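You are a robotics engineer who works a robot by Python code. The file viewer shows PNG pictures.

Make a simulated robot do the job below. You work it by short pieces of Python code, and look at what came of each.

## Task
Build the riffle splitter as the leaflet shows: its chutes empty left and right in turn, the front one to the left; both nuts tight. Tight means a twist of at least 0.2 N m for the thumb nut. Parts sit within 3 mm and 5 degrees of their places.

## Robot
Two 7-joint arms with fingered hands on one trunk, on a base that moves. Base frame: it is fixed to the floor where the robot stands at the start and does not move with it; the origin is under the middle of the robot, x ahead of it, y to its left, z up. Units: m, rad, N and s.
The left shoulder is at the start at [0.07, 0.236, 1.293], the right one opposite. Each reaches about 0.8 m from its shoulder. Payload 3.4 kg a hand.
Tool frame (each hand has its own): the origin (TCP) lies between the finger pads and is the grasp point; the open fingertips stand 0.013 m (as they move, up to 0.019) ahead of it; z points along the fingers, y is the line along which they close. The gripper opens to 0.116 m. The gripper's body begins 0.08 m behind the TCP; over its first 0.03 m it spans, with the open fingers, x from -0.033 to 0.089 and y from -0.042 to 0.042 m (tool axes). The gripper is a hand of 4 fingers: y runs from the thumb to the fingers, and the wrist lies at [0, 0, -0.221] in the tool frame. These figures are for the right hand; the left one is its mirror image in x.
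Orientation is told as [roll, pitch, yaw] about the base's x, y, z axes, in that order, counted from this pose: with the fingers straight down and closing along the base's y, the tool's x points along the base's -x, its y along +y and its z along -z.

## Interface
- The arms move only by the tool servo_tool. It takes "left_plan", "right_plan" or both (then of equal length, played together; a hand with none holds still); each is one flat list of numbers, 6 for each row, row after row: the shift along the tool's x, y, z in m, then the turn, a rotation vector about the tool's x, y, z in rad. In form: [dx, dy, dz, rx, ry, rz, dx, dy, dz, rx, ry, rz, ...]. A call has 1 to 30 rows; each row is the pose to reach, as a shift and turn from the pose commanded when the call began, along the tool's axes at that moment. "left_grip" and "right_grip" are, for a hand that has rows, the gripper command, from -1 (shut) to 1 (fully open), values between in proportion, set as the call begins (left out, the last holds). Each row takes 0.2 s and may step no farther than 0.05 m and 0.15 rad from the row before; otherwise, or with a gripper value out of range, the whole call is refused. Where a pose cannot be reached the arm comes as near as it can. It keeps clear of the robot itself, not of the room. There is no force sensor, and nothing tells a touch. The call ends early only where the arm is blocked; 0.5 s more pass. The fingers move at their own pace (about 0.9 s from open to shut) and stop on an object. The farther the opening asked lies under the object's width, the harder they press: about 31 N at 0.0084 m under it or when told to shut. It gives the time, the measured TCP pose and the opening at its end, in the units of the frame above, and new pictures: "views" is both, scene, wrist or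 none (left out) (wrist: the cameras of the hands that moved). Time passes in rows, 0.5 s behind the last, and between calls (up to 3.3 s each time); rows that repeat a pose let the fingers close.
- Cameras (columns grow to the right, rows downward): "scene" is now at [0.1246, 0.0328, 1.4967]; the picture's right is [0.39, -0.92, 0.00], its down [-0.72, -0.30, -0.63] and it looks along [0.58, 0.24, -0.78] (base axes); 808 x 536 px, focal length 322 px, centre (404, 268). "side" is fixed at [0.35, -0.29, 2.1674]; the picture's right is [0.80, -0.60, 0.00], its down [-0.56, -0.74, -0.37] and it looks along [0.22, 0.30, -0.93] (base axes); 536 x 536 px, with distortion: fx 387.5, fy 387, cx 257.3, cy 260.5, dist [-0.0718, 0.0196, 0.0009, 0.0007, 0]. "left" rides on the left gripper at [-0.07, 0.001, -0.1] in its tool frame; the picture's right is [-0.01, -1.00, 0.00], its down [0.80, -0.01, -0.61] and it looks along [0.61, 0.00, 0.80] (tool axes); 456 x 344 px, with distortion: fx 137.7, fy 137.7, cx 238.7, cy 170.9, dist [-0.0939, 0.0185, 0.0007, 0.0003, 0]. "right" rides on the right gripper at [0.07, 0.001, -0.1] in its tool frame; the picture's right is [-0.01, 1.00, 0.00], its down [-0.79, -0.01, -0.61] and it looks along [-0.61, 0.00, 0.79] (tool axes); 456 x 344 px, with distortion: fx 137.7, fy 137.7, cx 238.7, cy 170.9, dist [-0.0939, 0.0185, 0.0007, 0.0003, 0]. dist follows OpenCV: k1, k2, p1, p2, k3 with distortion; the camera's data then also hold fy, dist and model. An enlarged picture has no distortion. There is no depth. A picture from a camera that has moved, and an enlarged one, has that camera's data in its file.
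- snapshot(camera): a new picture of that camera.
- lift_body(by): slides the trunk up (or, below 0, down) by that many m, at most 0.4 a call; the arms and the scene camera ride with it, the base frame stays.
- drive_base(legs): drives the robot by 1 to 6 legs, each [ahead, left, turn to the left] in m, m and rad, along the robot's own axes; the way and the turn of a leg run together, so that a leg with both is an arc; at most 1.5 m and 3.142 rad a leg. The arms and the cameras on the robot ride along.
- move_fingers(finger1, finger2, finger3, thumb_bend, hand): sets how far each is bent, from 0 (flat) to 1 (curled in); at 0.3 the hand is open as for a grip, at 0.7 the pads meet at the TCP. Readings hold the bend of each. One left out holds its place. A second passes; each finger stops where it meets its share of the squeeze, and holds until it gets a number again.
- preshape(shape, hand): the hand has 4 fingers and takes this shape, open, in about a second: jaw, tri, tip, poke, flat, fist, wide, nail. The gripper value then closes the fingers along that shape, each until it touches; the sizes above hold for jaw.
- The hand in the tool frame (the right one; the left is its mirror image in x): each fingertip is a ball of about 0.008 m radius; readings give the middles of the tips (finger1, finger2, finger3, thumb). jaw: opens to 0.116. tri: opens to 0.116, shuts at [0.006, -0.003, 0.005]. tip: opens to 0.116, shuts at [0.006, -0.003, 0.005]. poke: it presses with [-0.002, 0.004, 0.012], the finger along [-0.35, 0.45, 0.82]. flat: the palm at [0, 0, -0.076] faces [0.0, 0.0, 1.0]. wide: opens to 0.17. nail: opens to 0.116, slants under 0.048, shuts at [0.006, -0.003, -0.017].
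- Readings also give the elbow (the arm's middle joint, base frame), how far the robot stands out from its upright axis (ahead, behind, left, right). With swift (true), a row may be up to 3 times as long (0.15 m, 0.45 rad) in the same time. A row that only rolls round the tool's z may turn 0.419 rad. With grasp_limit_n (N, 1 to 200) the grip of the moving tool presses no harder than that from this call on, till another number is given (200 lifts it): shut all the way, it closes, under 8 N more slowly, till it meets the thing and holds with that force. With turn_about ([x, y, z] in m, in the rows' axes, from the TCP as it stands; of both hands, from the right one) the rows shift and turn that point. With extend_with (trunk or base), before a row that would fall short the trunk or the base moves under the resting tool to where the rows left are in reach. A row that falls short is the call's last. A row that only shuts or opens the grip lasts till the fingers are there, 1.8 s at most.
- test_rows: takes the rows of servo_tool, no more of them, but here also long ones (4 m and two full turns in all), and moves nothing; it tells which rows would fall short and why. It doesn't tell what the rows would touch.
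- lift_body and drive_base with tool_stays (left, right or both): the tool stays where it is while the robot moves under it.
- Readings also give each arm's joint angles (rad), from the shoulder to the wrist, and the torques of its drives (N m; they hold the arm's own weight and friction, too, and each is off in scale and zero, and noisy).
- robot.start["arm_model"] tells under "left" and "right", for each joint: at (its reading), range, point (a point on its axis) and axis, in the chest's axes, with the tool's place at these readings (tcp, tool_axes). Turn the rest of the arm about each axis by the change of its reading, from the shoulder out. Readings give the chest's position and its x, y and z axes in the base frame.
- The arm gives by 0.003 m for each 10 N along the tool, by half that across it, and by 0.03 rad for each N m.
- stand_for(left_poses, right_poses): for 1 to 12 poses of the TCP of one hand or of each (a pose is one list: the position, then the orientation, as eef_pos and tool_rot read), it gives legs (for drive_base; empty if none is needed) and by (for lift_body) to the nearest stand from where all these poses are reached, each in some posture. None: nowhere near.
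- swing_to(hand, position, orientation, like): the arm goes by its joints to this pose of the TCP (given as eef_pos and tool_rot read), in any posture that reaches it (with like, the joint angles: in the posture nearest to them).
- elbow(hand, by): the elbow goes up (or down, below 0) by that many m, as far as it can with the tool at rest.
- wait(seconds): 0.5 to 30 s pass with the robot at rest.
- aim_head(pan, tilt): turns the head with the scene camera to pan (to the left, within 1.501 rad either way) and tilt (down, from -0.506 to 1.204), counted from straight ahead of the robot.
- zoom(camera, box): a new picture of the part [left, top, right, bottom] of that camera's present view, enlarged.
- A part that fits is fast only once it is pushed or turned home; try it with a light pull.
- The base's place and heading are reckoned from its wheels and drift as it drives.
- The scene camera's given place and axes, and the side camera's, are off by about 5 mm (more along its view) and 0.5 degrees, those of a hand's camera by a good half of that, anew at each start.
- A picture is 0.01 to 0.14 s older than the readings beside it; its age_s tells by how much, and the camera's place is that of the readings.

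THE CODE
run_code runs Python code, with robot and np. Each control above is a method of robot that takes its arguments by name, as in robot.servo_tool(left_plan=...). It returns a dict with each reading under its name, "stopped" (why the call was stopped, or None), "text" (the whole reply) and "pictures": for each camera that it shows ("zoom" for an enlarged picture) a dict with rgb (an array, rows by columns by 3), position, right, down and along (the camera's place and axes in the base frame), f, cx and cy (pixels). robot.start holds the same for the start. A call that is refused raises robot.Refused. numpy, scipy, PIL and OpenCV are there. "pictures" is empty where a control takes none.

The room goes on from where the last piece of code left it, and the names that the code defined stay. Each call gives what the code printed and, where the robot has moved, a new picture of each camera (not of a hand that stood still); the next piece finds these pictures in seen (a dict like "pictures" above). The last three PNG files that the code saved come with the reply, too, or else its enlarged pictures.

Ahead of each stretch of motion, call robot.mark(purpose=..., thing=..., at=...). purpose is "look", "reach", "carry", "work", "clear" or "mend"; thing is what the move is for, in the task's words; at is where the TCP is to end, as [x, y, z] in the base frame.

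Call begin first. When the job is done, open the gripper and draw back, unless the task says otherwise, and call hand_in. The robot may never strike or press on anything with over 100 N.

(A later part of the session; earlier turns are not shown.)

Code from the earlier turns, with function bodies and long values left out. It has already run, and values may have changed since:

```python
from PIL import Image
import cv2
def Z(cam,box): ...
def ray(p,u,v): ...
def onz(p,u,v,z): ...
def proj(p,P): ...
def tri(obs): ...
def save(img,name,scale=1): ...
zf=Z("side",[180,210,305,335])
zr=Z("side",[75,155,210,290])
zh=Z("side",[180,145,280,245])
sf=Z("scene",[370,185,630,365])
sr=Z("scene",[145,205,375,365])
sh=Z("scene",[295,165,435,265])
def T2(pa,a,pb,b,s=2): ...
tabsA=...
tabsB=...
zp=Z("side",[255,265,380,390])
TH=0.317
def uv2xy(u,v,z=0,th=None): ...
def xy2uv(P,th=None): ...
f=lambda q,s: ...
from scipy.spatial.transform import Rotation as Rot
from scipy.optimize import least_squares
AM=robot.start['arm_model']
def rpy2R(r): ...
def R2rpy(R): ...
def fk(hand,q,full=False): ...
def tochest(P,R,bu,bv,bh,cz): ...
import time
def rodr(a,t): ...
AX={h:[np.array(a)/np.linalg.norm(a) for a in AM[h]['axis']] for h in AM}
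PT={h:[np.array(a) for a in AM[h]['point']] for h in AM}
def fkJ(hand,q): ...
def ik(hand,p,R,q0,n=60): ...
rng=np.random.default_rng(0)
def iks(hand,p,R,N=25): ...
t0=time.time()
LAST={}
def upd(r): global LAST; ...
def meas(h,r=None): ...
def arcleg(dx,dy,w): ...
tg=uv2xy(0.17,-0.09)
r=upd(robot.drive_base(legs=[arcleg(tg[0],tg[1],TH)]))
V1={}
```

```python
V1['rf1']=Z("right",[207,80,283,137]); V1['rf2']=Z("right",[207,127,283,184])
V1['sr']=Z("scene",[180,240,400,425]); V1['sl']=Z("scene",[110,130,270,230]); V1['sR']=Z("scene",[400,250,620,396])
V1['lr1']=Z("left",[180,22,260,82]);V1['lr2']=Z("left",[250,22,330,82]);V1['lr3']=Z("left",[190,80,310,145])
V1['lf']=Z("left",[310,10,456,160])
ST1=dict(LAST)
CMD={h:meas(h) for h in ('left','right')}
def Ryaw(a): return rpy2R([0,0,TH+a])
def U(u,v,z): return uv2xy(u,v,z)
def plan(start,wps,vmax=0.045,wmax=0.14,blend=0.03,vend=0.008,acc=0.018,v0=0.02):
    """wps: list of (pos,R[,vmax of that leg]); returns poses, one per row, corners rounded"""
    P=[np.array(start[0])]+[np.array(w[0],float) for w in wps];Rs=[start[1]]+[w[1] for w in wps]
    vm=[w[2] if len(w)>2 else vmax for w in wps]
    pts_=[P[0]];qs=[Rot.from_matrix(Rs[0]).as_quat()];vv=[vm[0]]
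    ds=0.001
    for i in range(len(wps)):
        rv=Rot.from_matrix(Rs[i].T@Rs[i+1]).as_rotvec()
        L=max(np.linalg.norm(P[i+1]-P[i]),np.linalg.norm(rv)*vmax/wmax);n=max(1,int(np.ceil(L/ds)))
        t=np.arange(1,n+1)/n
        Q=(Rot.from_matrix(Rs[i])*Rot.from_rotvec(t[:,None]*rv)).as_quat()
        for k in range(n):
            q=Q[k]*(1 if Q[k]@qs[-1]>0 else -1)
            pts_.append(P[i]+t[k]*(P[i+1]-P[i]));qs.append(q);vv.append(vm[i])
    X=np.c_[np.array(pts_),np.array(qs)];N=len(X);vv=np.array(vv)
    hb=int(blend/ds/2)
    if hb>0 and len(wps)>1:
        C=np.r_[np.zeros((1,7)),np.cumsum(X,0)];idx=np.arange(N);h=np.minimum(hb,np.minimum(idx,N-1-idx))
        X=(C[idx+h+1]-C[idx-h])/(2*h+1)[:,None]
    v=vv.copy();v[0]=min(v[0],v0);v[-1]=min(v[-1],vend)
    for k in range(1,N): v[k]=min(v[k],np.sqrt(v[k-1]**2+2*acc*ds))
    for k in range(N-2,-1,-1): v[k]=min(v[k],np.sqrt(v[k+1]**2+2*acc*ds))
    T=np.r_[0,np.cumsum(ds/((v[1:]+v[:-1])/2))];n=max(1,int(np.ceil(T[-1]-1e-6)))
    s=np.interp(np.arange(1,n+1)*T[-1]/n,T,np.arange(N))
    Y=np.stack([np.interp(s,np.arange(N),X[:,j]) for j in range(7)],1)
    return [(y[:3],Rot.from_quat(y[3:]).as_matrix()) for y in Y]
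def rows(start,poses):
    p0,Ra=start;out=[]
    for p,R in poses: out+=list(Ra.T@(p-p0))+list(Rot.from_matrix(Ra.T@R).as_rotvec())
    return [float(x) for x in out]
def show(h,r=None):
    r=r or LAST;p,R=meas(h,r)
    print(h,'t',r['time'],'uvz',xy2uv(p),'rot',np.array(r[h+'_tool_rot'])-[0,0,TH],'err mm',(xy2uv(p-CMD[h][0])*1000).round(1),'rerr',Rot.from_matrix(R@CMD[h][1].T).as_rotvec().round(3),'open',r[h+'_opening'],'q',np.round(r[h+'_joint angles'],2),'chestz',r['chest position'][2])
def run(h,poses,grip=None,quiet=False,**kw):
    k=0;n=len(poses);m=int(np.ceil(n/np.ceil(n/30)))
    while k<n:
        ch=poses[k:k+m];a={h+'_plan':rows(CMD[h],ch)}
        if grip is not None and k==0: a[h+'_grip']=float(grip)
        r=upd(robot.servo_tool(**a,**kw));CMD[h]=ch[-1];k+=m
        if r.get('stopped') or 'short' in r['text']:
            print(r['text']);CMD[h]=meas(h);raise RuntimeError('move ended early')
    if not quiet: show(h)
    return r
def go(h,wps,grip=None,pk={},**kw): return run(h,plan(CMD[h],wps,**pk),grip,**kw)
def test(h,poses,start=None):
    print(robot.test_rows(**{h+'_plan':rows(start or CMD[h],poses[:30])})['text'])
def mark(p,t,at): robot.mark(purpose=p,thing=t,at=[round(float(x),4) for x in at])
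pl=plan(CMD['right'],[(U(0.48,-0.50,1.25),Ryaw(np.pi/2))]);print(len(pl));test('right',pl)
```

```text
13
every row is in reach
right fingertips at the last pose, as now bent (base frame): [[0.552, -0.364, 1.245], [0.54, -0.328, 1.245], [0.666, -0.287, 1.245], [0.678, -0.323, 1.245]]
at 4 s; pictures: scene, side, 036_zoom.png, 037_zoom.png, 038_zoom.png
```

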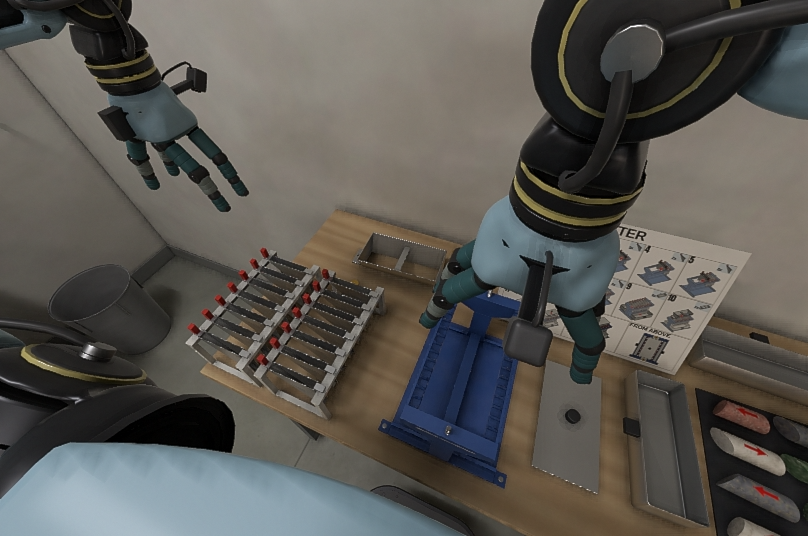

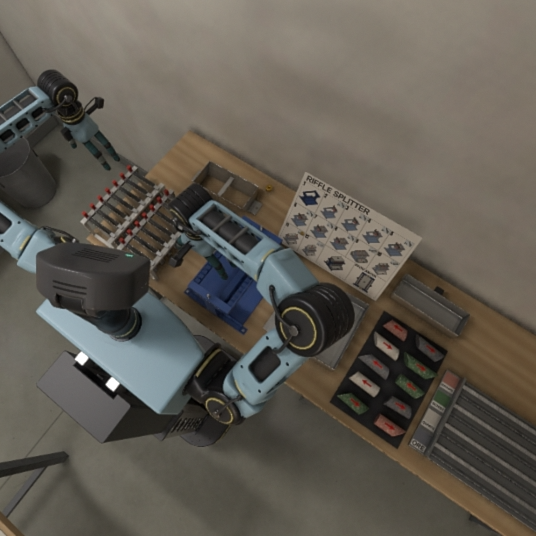

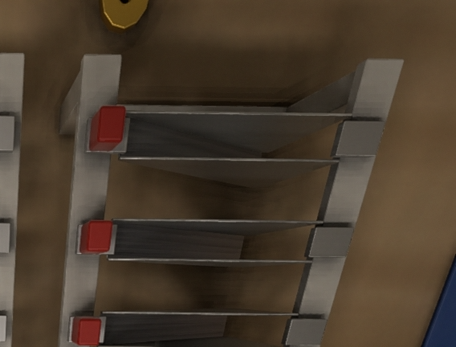

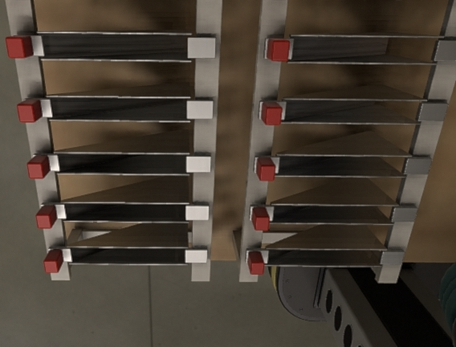

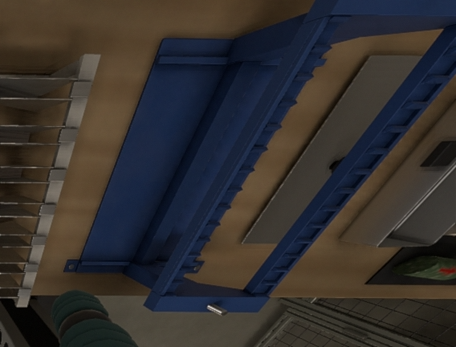

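```python
mark("clear","right hand, out of the way of the chutes",U(0.48,-0.50,1.25))
run('right',pl)
mark("reach","first chute",U(0.42,0.48,0.985))
r=upd(robot.preshape(shape="tip",hand="left"));print(r['text'])
V2={}
V2['sl']=Z("scene",[110,130,270,230]); save(np.clip(V2['sl']['rgb']*1.6,0,255),"a.png",1)
V2['sf']=Z("scene",[340,270,660,500]); save(np.clip(V2['sf']['rgb']*1.6,0,255),"b.png",2)
```

```text
right t 8.1 uvz [ 0.4762 -0.4999  1.2511] rot [-0.004 -0.003  1.573] err mm [-3.8  0.1  1.1] rerr [ 0.004 -0.003  0.002] open 0.1159 q [ 2.23  1.81 -1.83  2.22 -1.45  1.96  0.45] chestz 1.3819
time: 9.0
left_eef_pos: [0.3908, 0.5182, 1.3044]
left_tool_rot: [-0.001, 0.003, 0.311]
left_opening: 0.1162
left_shape: tip
left_bend: [0.3, 0.3, 0.3, 0.3]
left_fingertips: [[-0.0188, 0.0658, 0.0042], [0.0189, 0.0657, 0.0045], [0.0192, -0.0662, 0.005], [-0.0194, -0.0664, 0.0044]]
left_joint angles: [0.351, 2.065, -0.225, 1.852, -1.082, 1.592, -1.428]
left_joint torques: [4.96, 9.27, 4.9, -3.36, 0.04, 0.02, 0.15]
left_elbow: [0.0951, 0.4444, 1.5049]
right_eef_pos: [0.608, -0.3267, 1.2506]
right_tool_rot: [-0.005, -0.003, 1.89]
right_opening: 0.1159
right_shape: jaw
right_bend: [0.3, 0.3, 0.3, 0.3]
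right_fingertips: [[0.0189, 0.0666, 0.0047], [-0.0192, 0.0667, 0.0056], [-0.019, -0.0656, 0.0057], [0.0186, -0.0662, 0.0046]]
right_joint angles: [2.234, 1.815, -1.827, 2.227, -1.447, 1.967, 0.45]
right_joint torques: [4.19, -4.94, 5.0, -0.84, -0.06, 0.05, -0.05]
right_elbow: [0.3885, -0.5019, 1.3493]
trunk travel left (down, up): [-0.89, 0.05]
robot x, y, heading: [0.1869, -0.0326, 0.311]
stands out: [0.454, 0.263, 0.547, 0.571]
chest position: [0.1902, -0.0289, 1.3819]
chest axes: [[0.9521, 0.3057, -0.0011], [-0.3057, 0.9521, 0.0], [0.0011, 0.0004, 1.0]]
head pan, tilt: [0.4, 0.888]
at 9 s; pictures: scene, right, side, a.png, b.png
```

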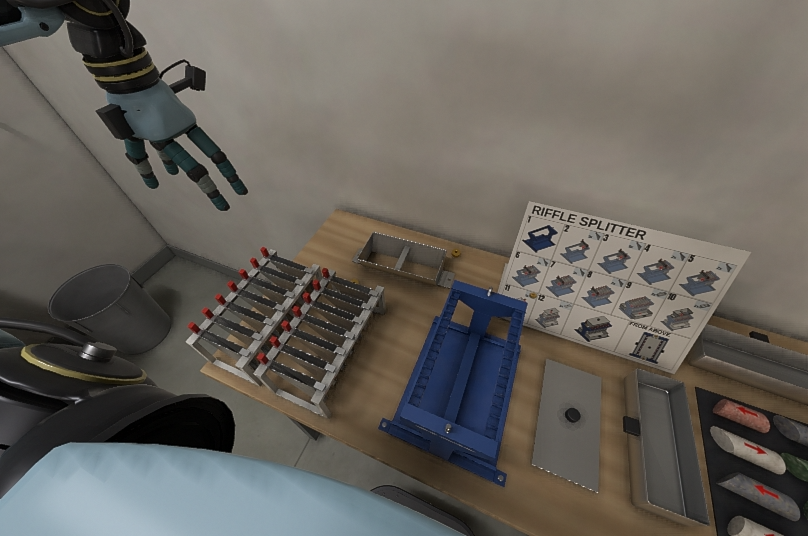

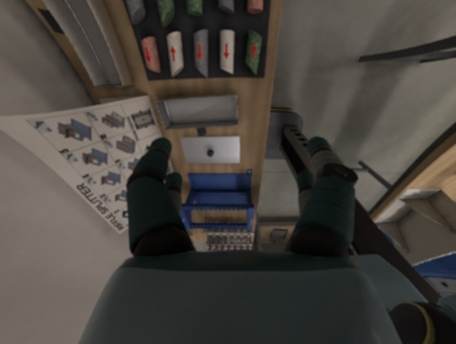

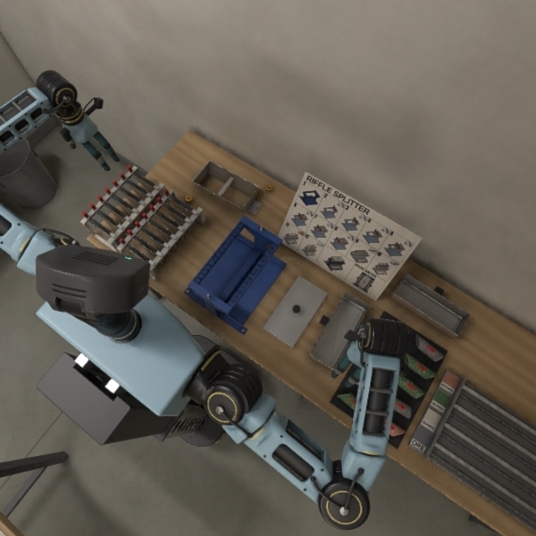

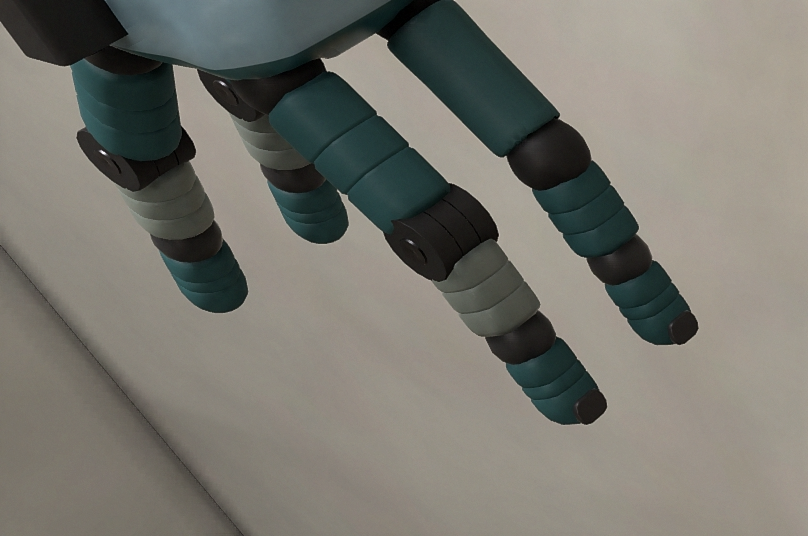

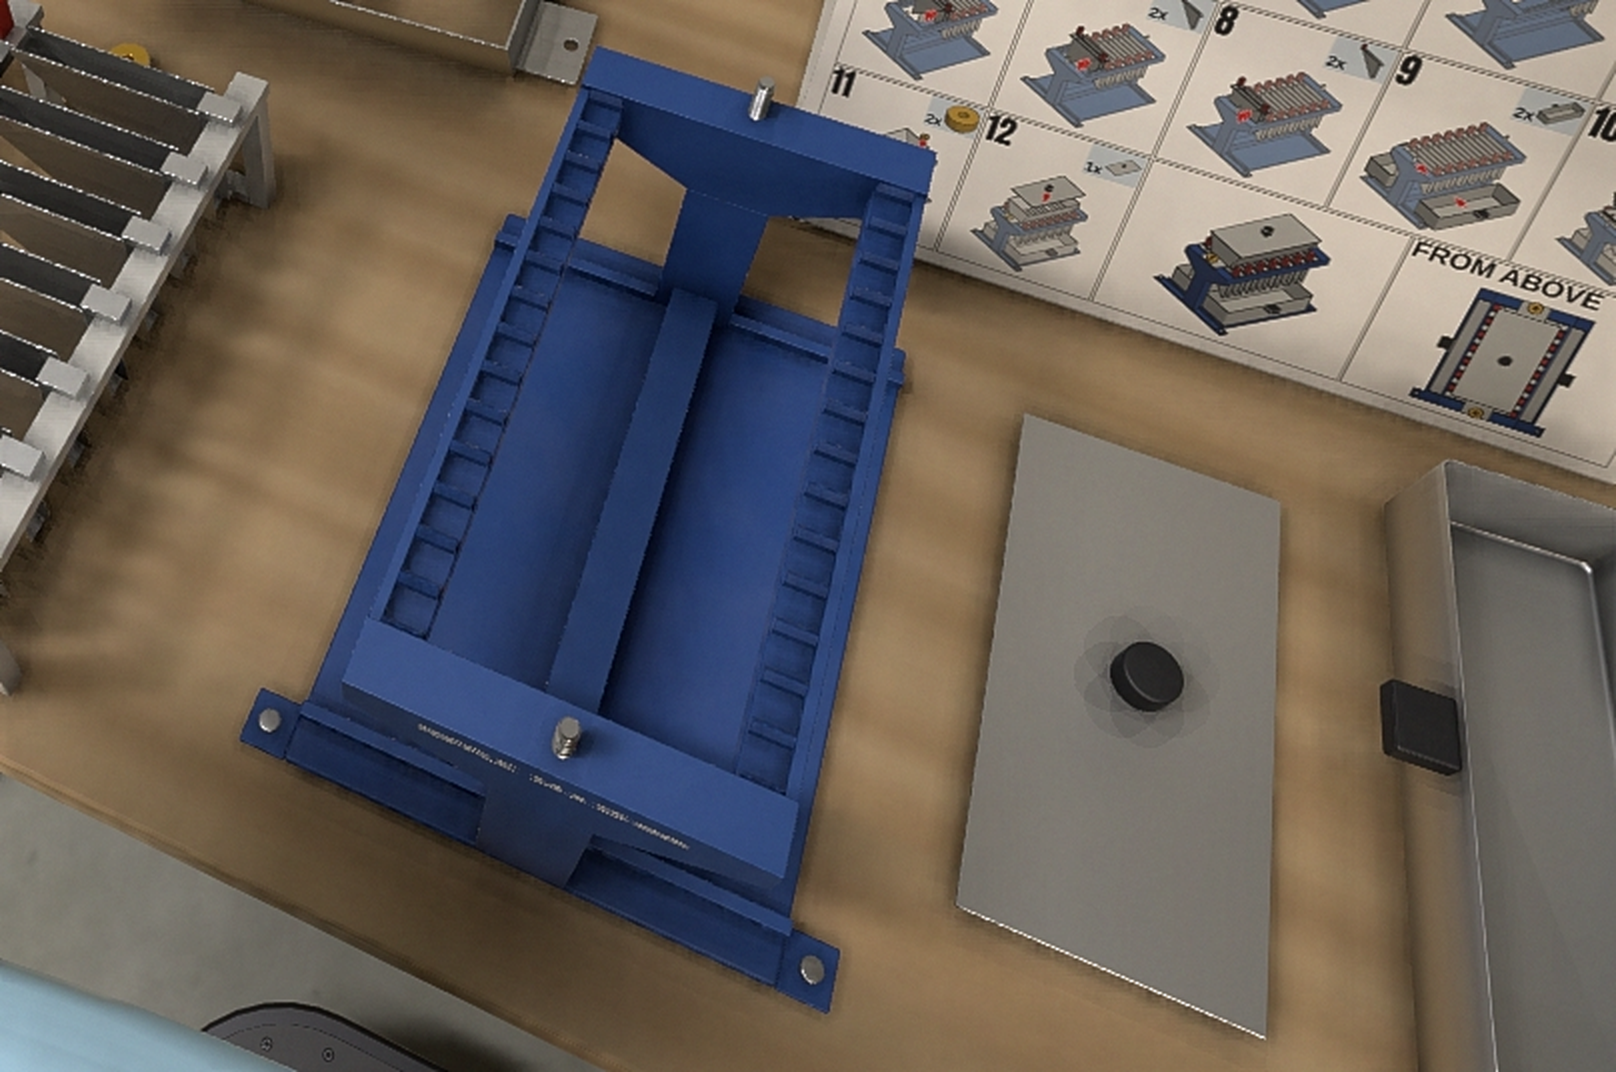

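```python
ST2=dict(LAST)
VIEWS={}   # name -> (pic, camera, epoch, pose id)
OBS=[]     # (view, point, u, v, sigma px)
def addview(n,pic,cam,ep,pid): VIEWS[n]=(pic,cam,ep,pid)
def addobs(n,s,d,sig=1.0):
    for k,q in d.items(): OBS.append((n,k,(q[0]+.5)/s-.5,(q[1]+.5)/s-.5,sig))
for n,p in dict(zf=zf,zr=zr,zh=zh,zp=zp).items(): addview(n,p,'side',-1,'side')
for n,p in dict(sf=sf,sr=sr,sh=sh).items(): addview(n,p,'scene',0,'s0')
addview('rf',V1['rf'],'right',1,'r1');addview('lr',V1['lr'],'left',1,'l1');addview('sf1',V1['sf'],'scene',1,'s1');addview('sf2',V2['sf'],'scene',1,'s2')
addobs('zf',2,dict(FL=(67,651),FR=(412,879),BL=(549,48),BR=(878,259),FLi=(106,599),FRi=(444,829),BLi=(515,93),BRi=(845,305),fstud=(244,727),bstud=(698,140),boltL=(68,693),boltR=(544,1030),eFL=(35,707),eFR=(551,1067),lFL=(713,1009),lBL=(1021,561)))
addobs('zp',2,dict(lBL=(375,88),lBR=(617,241),lFR=(318,702),lFL=(68,532)))
addobs('sf',2,dict(bstud=(545,42),BL=(337,70),BR=(743,88),FL=(283,729),FR=(829,763),boltL=(159,944),eFL=(131,975),BLi=(332,108),FLi=(288,660),FRi=(821,694),nut2=(261,38),holeR=(267,180)))
addobs('rf',3,dict(FR=(406,144),FL=(953,139),FRi=(415,241),FLi=(944,235),BR=(490,971),BL=(851,969),BRi=(485,927),BLi=(853,925),fstud=(681,193),bstud=(669,984),boltR=(358,142),boltL=(971,135),eFR=(333,107),eFL=(997,99),lFL=(255,269),lBL=(341,756),lBR=(117,759),hFR=(917,930)),0.7)
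addobs('sf2',2,dict(FL=(343,683),FR=(786,877),FLi=(371,617),FRi=(798,802),BL=(599,46),BR=(936,154),BLi=(583,85),BRi=(928,195),fstud=(568,727),bstud=(766,83),boltL=(269,719),boltR=(812,968),eFL=(241,739),eFR=(829,1011),lBL=(1025,414),lBR=(1281,504),lFR=(1265,1038),lFL=(958,904),holeR=(571,45),earB0=(219,105)))
addobs('sf1',1.7,dict(FL=(467,569),FR=(885,756),fstud=(681,614),boltL=(396,602),boltR=(913,841),eFL=(367,621),eFR=(929,882),earB6=(108,432),earB0=(349,16),lFL=(1051,779),lFR=(1345,906)))
addobs('lr',3,dict(A0=(213,290),A1=(241,451),A2=(263,587),A3=(284,705),A4=(301,805),A5=(315,894),A6=(328,972),B0=(771,298),B1=(753,459),B2=(738,593),B3=(725,709),B4=(714,809),B5=(704,897),B6=(696,975),earA0=(604,314),earA6=(588,962),earB0=(1117,321),earB6=(939,964),nut1=(791,117),boltL=(1087,883),eFL=(1064,899)),0.7)
for nm,tt in (("A",tabsA),("B",tabsB)):
    for i,(a_,b_) in enumerate(tt):
        if a_: addobs('zr',2,{nm+str(i):a_});addobs('sr',2,{nm+str(i):b_})
addobs('sr',2,dict(A4=(283,409),earB6=(1226,742),earB0=(1390,168),earA6=(614,700),earA0=(893,143),holeL=(1177,60)))
addobs('zr',2,dict(earB6=(617,850),earB0=(954,460),earA6=(309,635),earA0=(654,266),nut1=(905,353)))
for n,a_,b_ in [("nut2",(954,457),(1269,283)),("holeR",(823,681),(1281,539)),("holeL",(188,331),(272,525)),("hBL",(323,175),(372,239)),("hBR",(840,450),(1186,248)),("hFR",(669,687),(1169,524)),("hFL",(141,394),(290,512))]:
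    addobs('zh',2,{n:a_});addobs('sh',2,{n:b_})
addobs('zh',2,dict(nut1=(98,571)))
def corr(p,c,ep=None,n=None):
    R=np.array([p['right'],p['down'],p['along']],float).T
    Uu,_,Vt=np.linalg.svd(R);R=Uu@Vt
    pos=np.array(p['position'])+R@c[:3];R=R@Rot.from_rotvec(c[3:]).as_matrix()
    if n is not None: pos=pos+n[:3];R=Rot.from_rotvec(n[3:]).as_matrix()@R
    if ep is not None:
        Rz=rodr([0,0,1],ep[2]);pos=Rz@pos+[ep[0],ep[1],0];R=Rz@R
    q=dict(p);q.update(position=pos,right=R[:,0],down=R[:,1],along=R[:,2]);return q
CAMS=['scene','side','left','right']
PRI={'scene':[.004,.004,.007,.007,.007,.007],'side':[.008,.008,.008,.012,.012,.012],'left':[.002,.002,.004,.004,.004,.004],'right':[.002,.002,.004,.004,.004,.004]}
names=sorted({o[1] for o in OBS});pids=sorted({v[3] for v in VIEWS.values()})
X0=np.array([tri([(VIEWS[o[0]][0],o[2],o[3]) for o in OBS if o[1]==n])[0] for n in names])
def resid(x):
    C=x[:24].reshape(4,6);e0=x[24:27];Nn=x[27:27+6*len(pids)].reshape(-1,6);X=x[27+6*len(pids):].reshape(-1,3);out=[]
    for n,(p,cam,ep,pid) in VIEWS.items():
        q=corr(p,C[CAMS.index(cam)],e0 if ep==0 else None,Nn[pids.index(pid)])
        oo=[o for o in OBS if o[0]==n]
        out.append(((proj(q,X[[names.index(o[1]) for o in oo]])-[o[2:4] for o in oo])/np.array([[o[4]] for o in oo])).ravel())
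    out+= [(C/np.array([PRI[c] for c in CAMS])).ravel(),e0/[.005,.005,.01],(Nn/np.array([.0004]*3+[.001]*3)).ravel()]
    G=lambda n:X[names.index(n)]
    for grp in (['FL','FR','BL','BR','FLi','FRi','BLi','BRi'],['A%d'%i for i in range(7)]+['B%d'%i for i in range(7)],['earA0','earA6','earB0','earB6'],['nut1','nut2'],['lFL','lFR','lBL','lBR'],['hFL','hFR','hBL','hBR']):
        zz=np.array([G(n)[2] for n in grp]);out.append((zz-zz.mean())/0.0003)
    return np.concatenate(out)
s=least_squares(resid,np.r_[np.zeros(27+6*len(pids)),X0.ravel()],loss='soft_l1',x_scale=0.001,max_nfev=25)
x=s.x;CC=dict(zip(CAMS,x[:24].reshape(4,6)));E0=x[24:27];PX=dict(zip(names,x[27+6*len(pids):].reshape(-1,3)))
print(CC,E0,'rms',np.sqrt(np.mean(s.fun[:2*len(OBS)]**2)))
for n in names: print(n,xy2uv(PX[n]))
```

```text
{'scene': array([-0.0006,  0.0032, -0.0006,  0.0078, -0.0079,  0.0083]), 'side': array([-0.0045,  0.0007, -0.0039,  0.0022,  0.0028,  0.0057]), 'left': array([ 0.0004, -0.    ,  0.0022, -0.0012,  0.0003, -0.0027]), 'right': array([ 0.0003,  0.0013,  0.0005,  0.0034, -0.0005,  0.0004])} [-0.003   0.0016 -0.0028] rms 0.5934820460092373
A0 [0.6656 0.4883 0.9921]
A1 [0.626  0.4883 0.9922]
A2 [0.5867 0.4886 0.9922]
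A3 [0.5475 0.4886 0.9922]
A4 [0.5086 0.4888 0.9922]
A5 [0.4695 0.4892 0.9921]
A6 [0.4304 0.4895 0.9921]
B0 [0.6643 0.3068 0.9922]
B1 [0.6245 0.3071 0.9922]
B2 [0.5855 0.3075 0.9922]
B3 [0.5467 0.3078 0.9922]
B4 [0.5077 0.3081 0.9921]
B5 [0.4688 0.3084 0.9921]
B6 [0.4298 0.3086 0.9921]
BL [0.725  0.0084 1.0242]
BLi [0.7013 0.0081 1.0242]
BR [ 0.7231 -0.1472  1.0242]
BRi [ 0.6998 -0.1473  1.0242]
FL [0.4227 0.0094 1.0241]
FLi [0.4466 0.0098 1.0242]
FR [ 0.4222 -0.1454  1.0242]
FRi [ 0.4456 -0.1451  1.0243]
boltL [0.4351 0.0546 0.8556]
boltR [ 0.4336 -0.1897  0.855 ]
bstud [ 0.7145 -0.0692  1.0482]
eFL [0.4235 0.0636 0.8525]
eFR [ 0.4227 -0.1997  0.8498]
earA0 [0.6641 0.3597 0.9663]
earA6 [0.4292 0.3611 0.9664]
earB0 [0.6631 0.1793 0.9663]
earB6 [0.4283 0.1806 0.9664]
fstud [ 0.4326 -0.0675  1.0459]
hBL [0.8966 0.3001 0.9094]
hBR [0.9073 0.0743 0.9094]
hFL [0.7829 0.295  0.9093]
hFR [0.7933 0.0687 0.9093]
holeL [0.8387 0.3266 0.8546]
holeR [0.8519 0.0439 0.8541]
lBL [ 0.7102 -0.24    0.8567]
lBR [ 0.7102 -0.36    0.8568]
lFL [ 0.4785 -0.2402  0.8567]
lFR [ 0.4786 -0.3596  0.8567]
nut1 [0.7333 0.2853 0.8644]
nut2 [0.9526 0.0543 0.8643]
at 9 s; pictures: none, as the robot has not moved
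```

```python
TH=0.311
from PIL import ImageDraw
def ZC(cam,box): return corr(Z(cam,box),CC[cam])
def snap(cam): return corr(robot.snapshot(camera=cam)['pictures'][cam],CC[cam])
def UV(P):  # table coords -> base
    P=np.atleast_2d(np.array(P,float));return P@rodr([0,0,1],TH).T
SZ={'scene':(808,536),'side':(536,536),'left':(456,344),'right':(456,344)}
def zoomat(cam,P,full=None,pad=4,zmax=6):
    full=full or snap(cam);q=proj(full,UV(P));lo=q.min(0)-pad;hi=q.max(0)+pad;W,H=SZ[cam]
    c=(lo+hi)/2;s=max((hi-lo)[0]/W,(hi-lo)[1]/H,1/zmax);s=min(s,1);hw=np.array([W,H])*s/2
    c=np.clip(c,hw,np.array([W,H])-hw)
    return ZC(cam,[*(c-hw),*(c+hw)])
def ortho(pics,o,ex,ey,w,h,res=0.0002):
    gx,gy=np.meshgrid(np.arange(int(round(w/res))),np.arange(int(round(h/res))))
    P=np.array(o)+gx[...,None]*res*np.array(ex)+gy[...,None]*res*np.array(ey)
    acc=np.zeros(gx.shape+(3,));wt=np.zeros(gx.shape)
    for p in pics:
        q=proj(p,UV(P.reshape(-1,3))).reshape(gx.shape+(2,)).astype(np.float32);Hh,Ww=p['rgb'].shape[:2]
        m=(q[...,0]>0)&(q[...,0]<Ww-1)&(q[...,1]>0)&(q[...,1]<Hh-1)
        acc+=cv2.remap(np.ascontiguousarray(p['rgb']),q[...,0],q[...,1],cv2.INTER_CUBIC)*m[...,None];wt+=m
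    return acc/np.maximum(wt,1)[...,None]
def top(pics,u0,u1,v0,v1,z,res=0.0002,g=1.5,grid=0.01):
    im=np.clip(ortho(pics,[u1,v1,z],[0,-1,0],[-1,0,0],v1-v0,u1-u0,res)*g,0,255).astype(np.uint8)
    I=Image.fromarray(im);d=ImageDraw.Draw(I)
    for u in np.arange(np.ceil(u0/grid)*grid,u1,grid):
        y=(u1-u)/res;d.line([0,y,8,y],fill=(255,255,0));d.text((10,y-5),"%d"%round(u*1000),fill=(255,255,0))
    for v in np.arange(np.ceil(v0/grid)*grid,v1,grid):
        x_=(v1-v)/res;d.line([x_,0,x_,8],fill=(255,255,0));d.text((x_-8,9),"%d"%round(v*1000),fill=(255,255,0))
    return np.array(I)
for n in ['FL','FR','BL','BR','FLi','FRi','BLi','BRi','fstud','bstud','A0','A6','B0','B6','earA0','earA6','earB0','earB6']: print(n,xy2uv(PX[n]))
fs=snap('scene')
FT=[zoomat('scene',[[u,v,1.02] for u in (ua,ua+0.11) for v in (va,va+0.08)],fs) for ua in (0.415,0.52,0.62) for va in (-0.15,-0.065)]
save(top(FT,0.415,0.73,-0.15,0.02,1.021,0.00022,2.2),"a.png")
c6=zoomat('scene',[[0.42,0.32,1.0],[0.42,0.16,0.85],[0.47,0.32,1.0],[0.47,0.16,0.97]],fs)
save(np.clip(c6['rgb']*1.5,0,255),"b.png",1.7)
```

```text
FL [0.4226 0.0119 1.0241]
FR [ 0.423  -0.1428  1.0242]
BL [0.7249 0.0127 1.0242]
BR [ 0.724  -0.1429  1.0242]
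FLi [0.4465 0.0124 1.0242]
FRi [ 0.4465 -0.1425  1.0243]
BLi [0.7012 0.0123 1.0242]
BRi [ 0.7007 -0.1431  1.0242]
fstud [ 0.4329 -0.0649  1.0459]
bstud [ 0.7149 -0.0649  1.0482]
A0 [0.6627 0.4923 0.9921]
A6 [0.4274 0.492  0.9921]
B0 [0.6625 0.3108 0.9922]
B6 [0.4279 0.3112 0.9921]
earA0 [0.662  0.3637 0.9663]
earA6 [0.427  0.3637 0.9664]
earB0 [0.662  0.1833 0.9663]
earB6 [0.4272 0.1832 0.9664]
at 9 s; pictures: a.png, b.png
```

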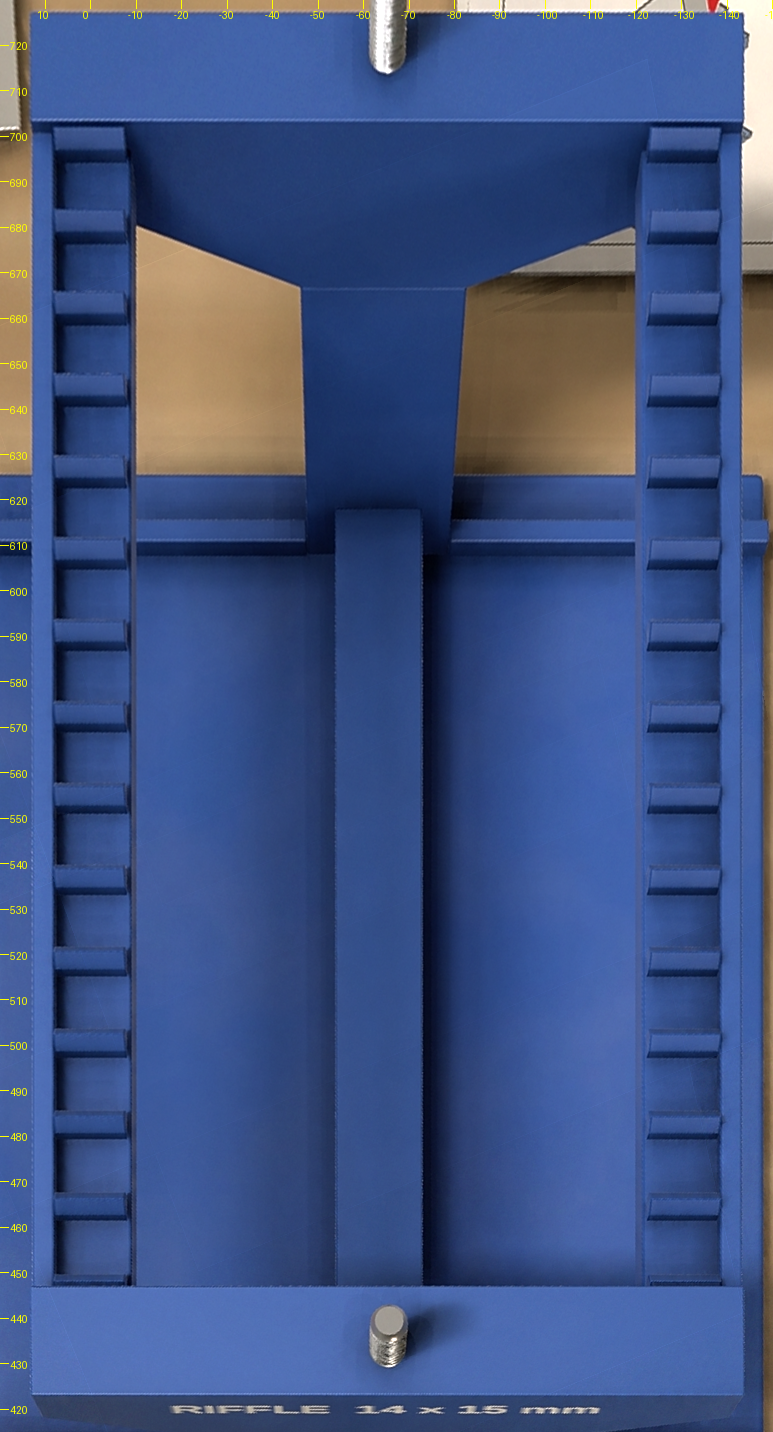

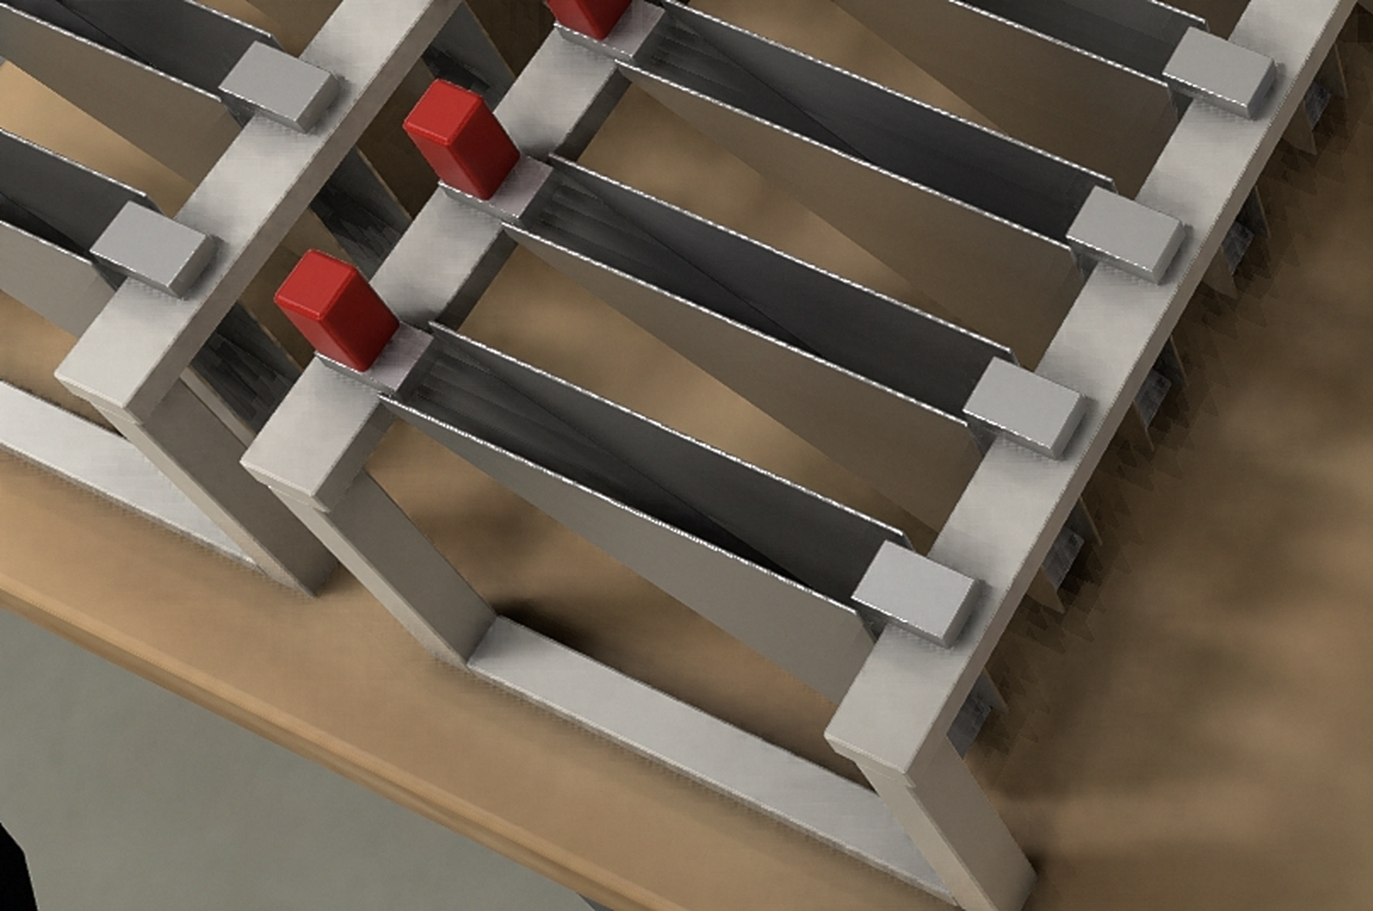

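```python
def side(pics,u,v0,v1,z0,z1,res=0.0002,g=1.5,grid=0.01):
    im=np.clip(ortho(pics,[u,v1,z1],[0,-1,0],[0,0,-1],v1-v0,z1-z0,res)*g,0,255).astype(np.uint8)
    I=Image.fromarray(im);d=ImageDraw.Draw(I)
    for z in np.arange(np.ceil(z0/grid)*grid,z1,grid):
        y=(z1-z)/res;d.line([0,y,8,y],fill=(255,255,0));d.text((10,y-5),"%d"%round(z*1000),fill=(255,255,0))
    for v in np.arange(np.ceil(v0/grid)*grid,v1,grid):
        x_=(v1-v)/res;d.line([x_,0,x_,8],fill=(255,255,0));d.text((x_-8,9),"%d"%round(v*1000),fill=(255,255,0))
    return np.array(I)
sr0=corr(sr,CC['scene'],E0)
lr2=corr(V1['lr2'],CC['left']);lr1=corr(V1['lr1'],CC['left'])
a_=top([c6],0.41,0.48,0.165,0.33,0.9663,0.00015); b_=top([lr2],0.61,0.68,0.165,0.33,0.9663,0.00015)
save(np.vstack([a_,b_]),"a.png")
save(side([sr0],0.4187,0.165,0.33,0.85,1.0,0.0002),"b.png")
```

```text
at 9 s; pictures: a.png, b.png
```

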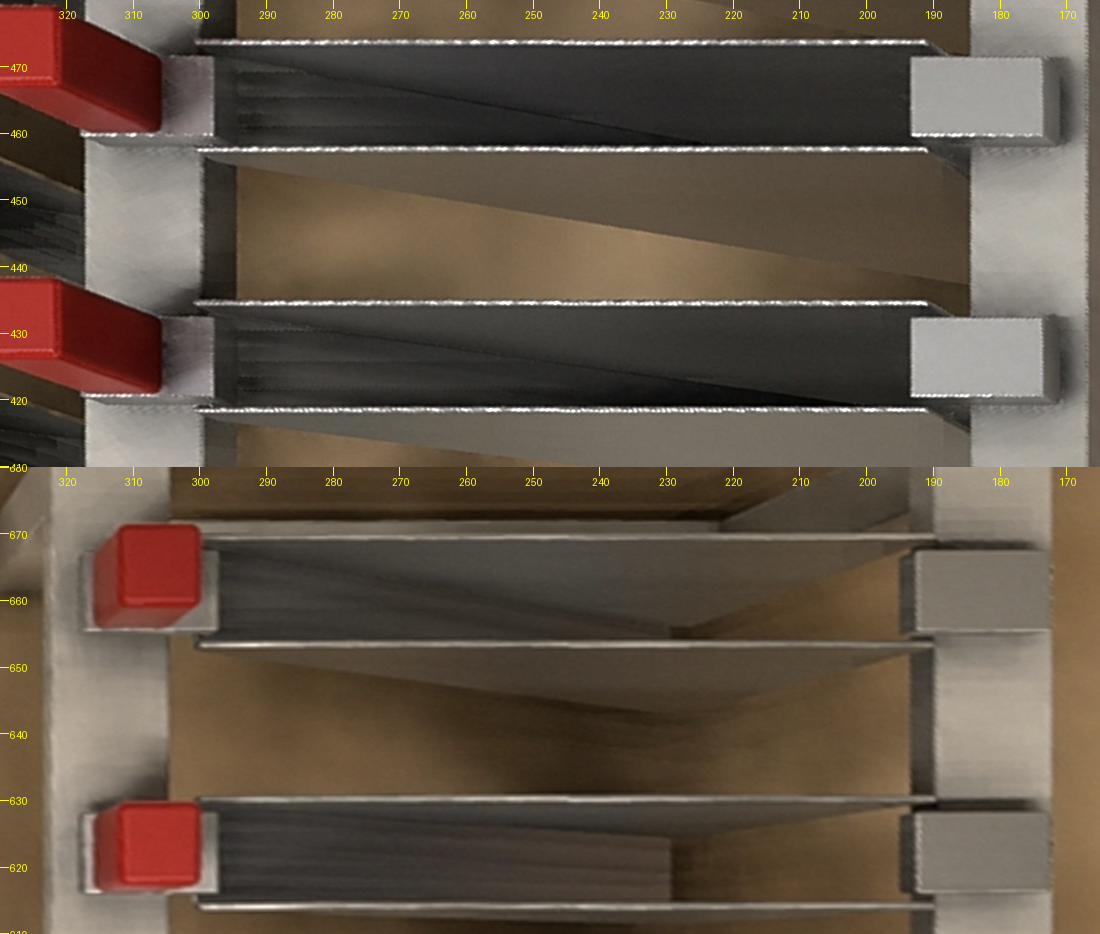

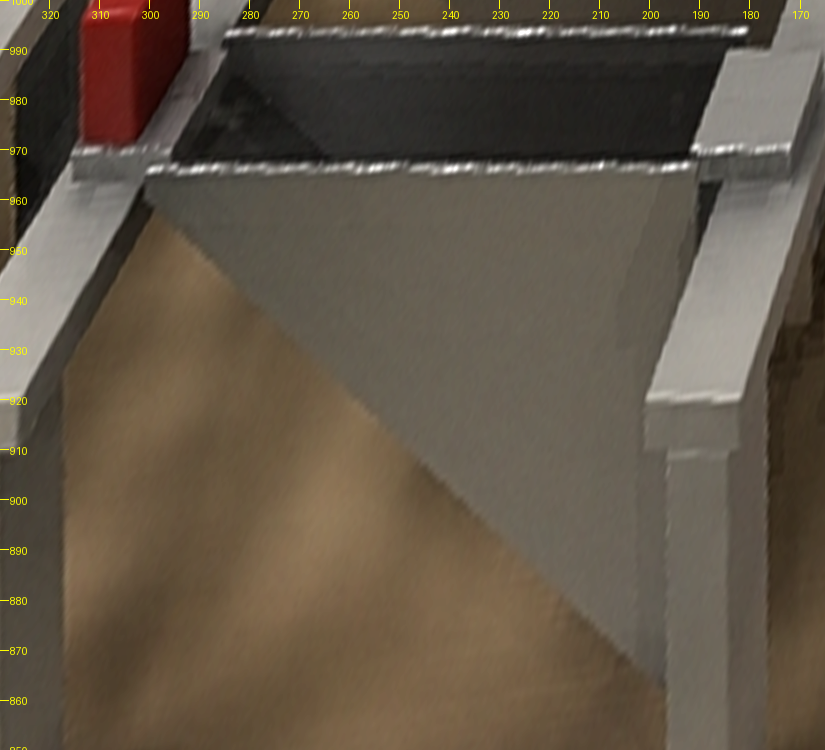

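```python
CMD['left']=meas('left',ST1)
print(xy2uv(CMD['left'][0]))
w=[(U(0.4084,0.492,1.03),Ryaw(0)),(U(0.4084,0.492,0.984),Ryaw(0)),(U(0.4084,0.492,1.14),Ryaw(0)),(U(0.672,0.0,1.17),Ryaw(0)),(U(0.672,0.0,1.04),Ryaw(0)),(U(0.672,0.0,1.10),Ryaw(0)),(U(0.68,0.16,1.10),Ryaw(np.pi/2)),(U(0.6815,0.311,1.04),Ryaw(np.pi-.001)),(U(0.6815,0.311,0.984),Ryaw(np.pi-.001)),(U(0.6815,0.311,1.14),Ryaw(np.pi-.001)),(U(0.6,0.1,1.18),Ryaw(np.pi/2)),(U(0.654,-0.13,1.17),Ryaw(0)),(U(0.654,-0.13,1.04),Ryaw(0)),(U(0.4375,-0.13,1.17),Ryaw(0)),(U(0.4375,-0.13,1.04),Ryaw(0))]
test('left',w)
```

```text
[0.5318 0.3751 1.3038]
every row is in reach
left fingertips at the last pose, as now bent (base frame): [[0.452, 0.078, 1.036], [0.416, 0.066, 1.036], [0.456, -0.059, 1.036], [0.492, -0.048, 1.036]]
at 9 s; pictures: scene, side
```

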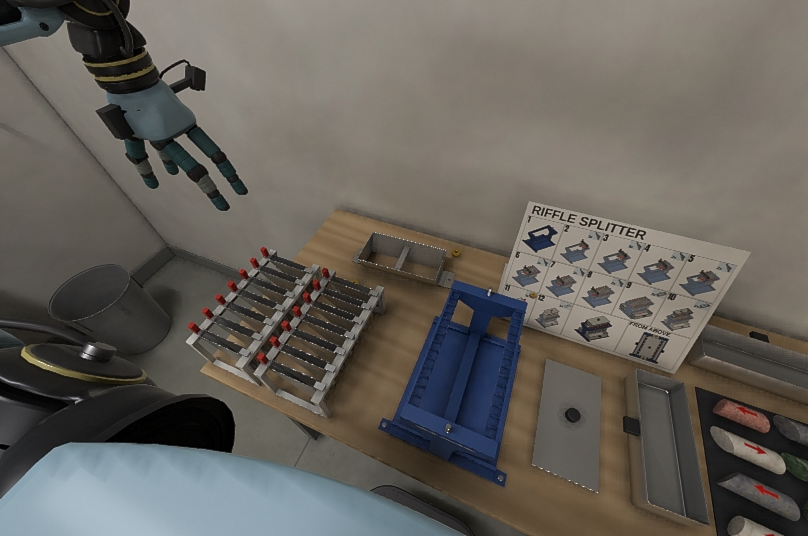

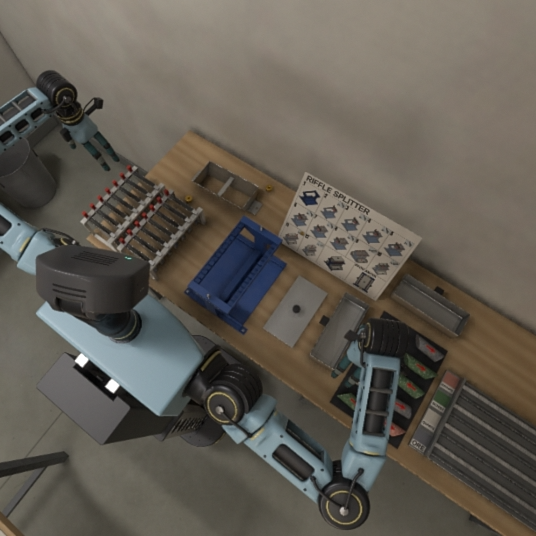

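```python
def G(o): return 2*o/0.116-1
mark("reach","first chute",U(0.4084,0.492,0.984))
r=go('left',[(U(0.4084,0.492,1.08),Ryaw(0)),(U(0.4084,0.492,1.022),Ryaw(0))],grip=G(0.036))
print(r['left_fingertips'],r['left_bend'])
w1=zoomat('left',[[0.38,0.54,1.03],[0.38,0.35,0.96],[0.48,0.54,0.96],[0.48,0.35,0.96]]);save(np.clip(w1['rgb']*1.6,0,255),"a.png",2.5)
s1=zoomat('scene',[[0.38,0.53,1.11],[0.40,0.45,0.96],[0.45,0.53,1.11],[0.45,0.45,0.96]]);save(np.clip(s1['rgb']*1.6,0,255),"b.png",1.3)
```

```text
left t 11.4 uvz [0.4057 0.4922 1.0199] rot [0.001 0.    0.   ] err mm [-2.7  0.2 -2.1] rerr [0.001 0.    0.   ] open 0.0348 q [ 0.56  1.98 -1.38  1.8  -1.31  0.76 -1.82] chestz 1.3829
[[-0.0189, 0.0259, 0.0049], [0.0192, 0.0253, 0.005], [0.0196, -0.0261, 0.0049], [-0.0193, -0.0264, 0.0049]] [0.58, 0.58, 0.58, 0.58]
at 11 s; pictures: scene, left, side, a.png, b.png
```

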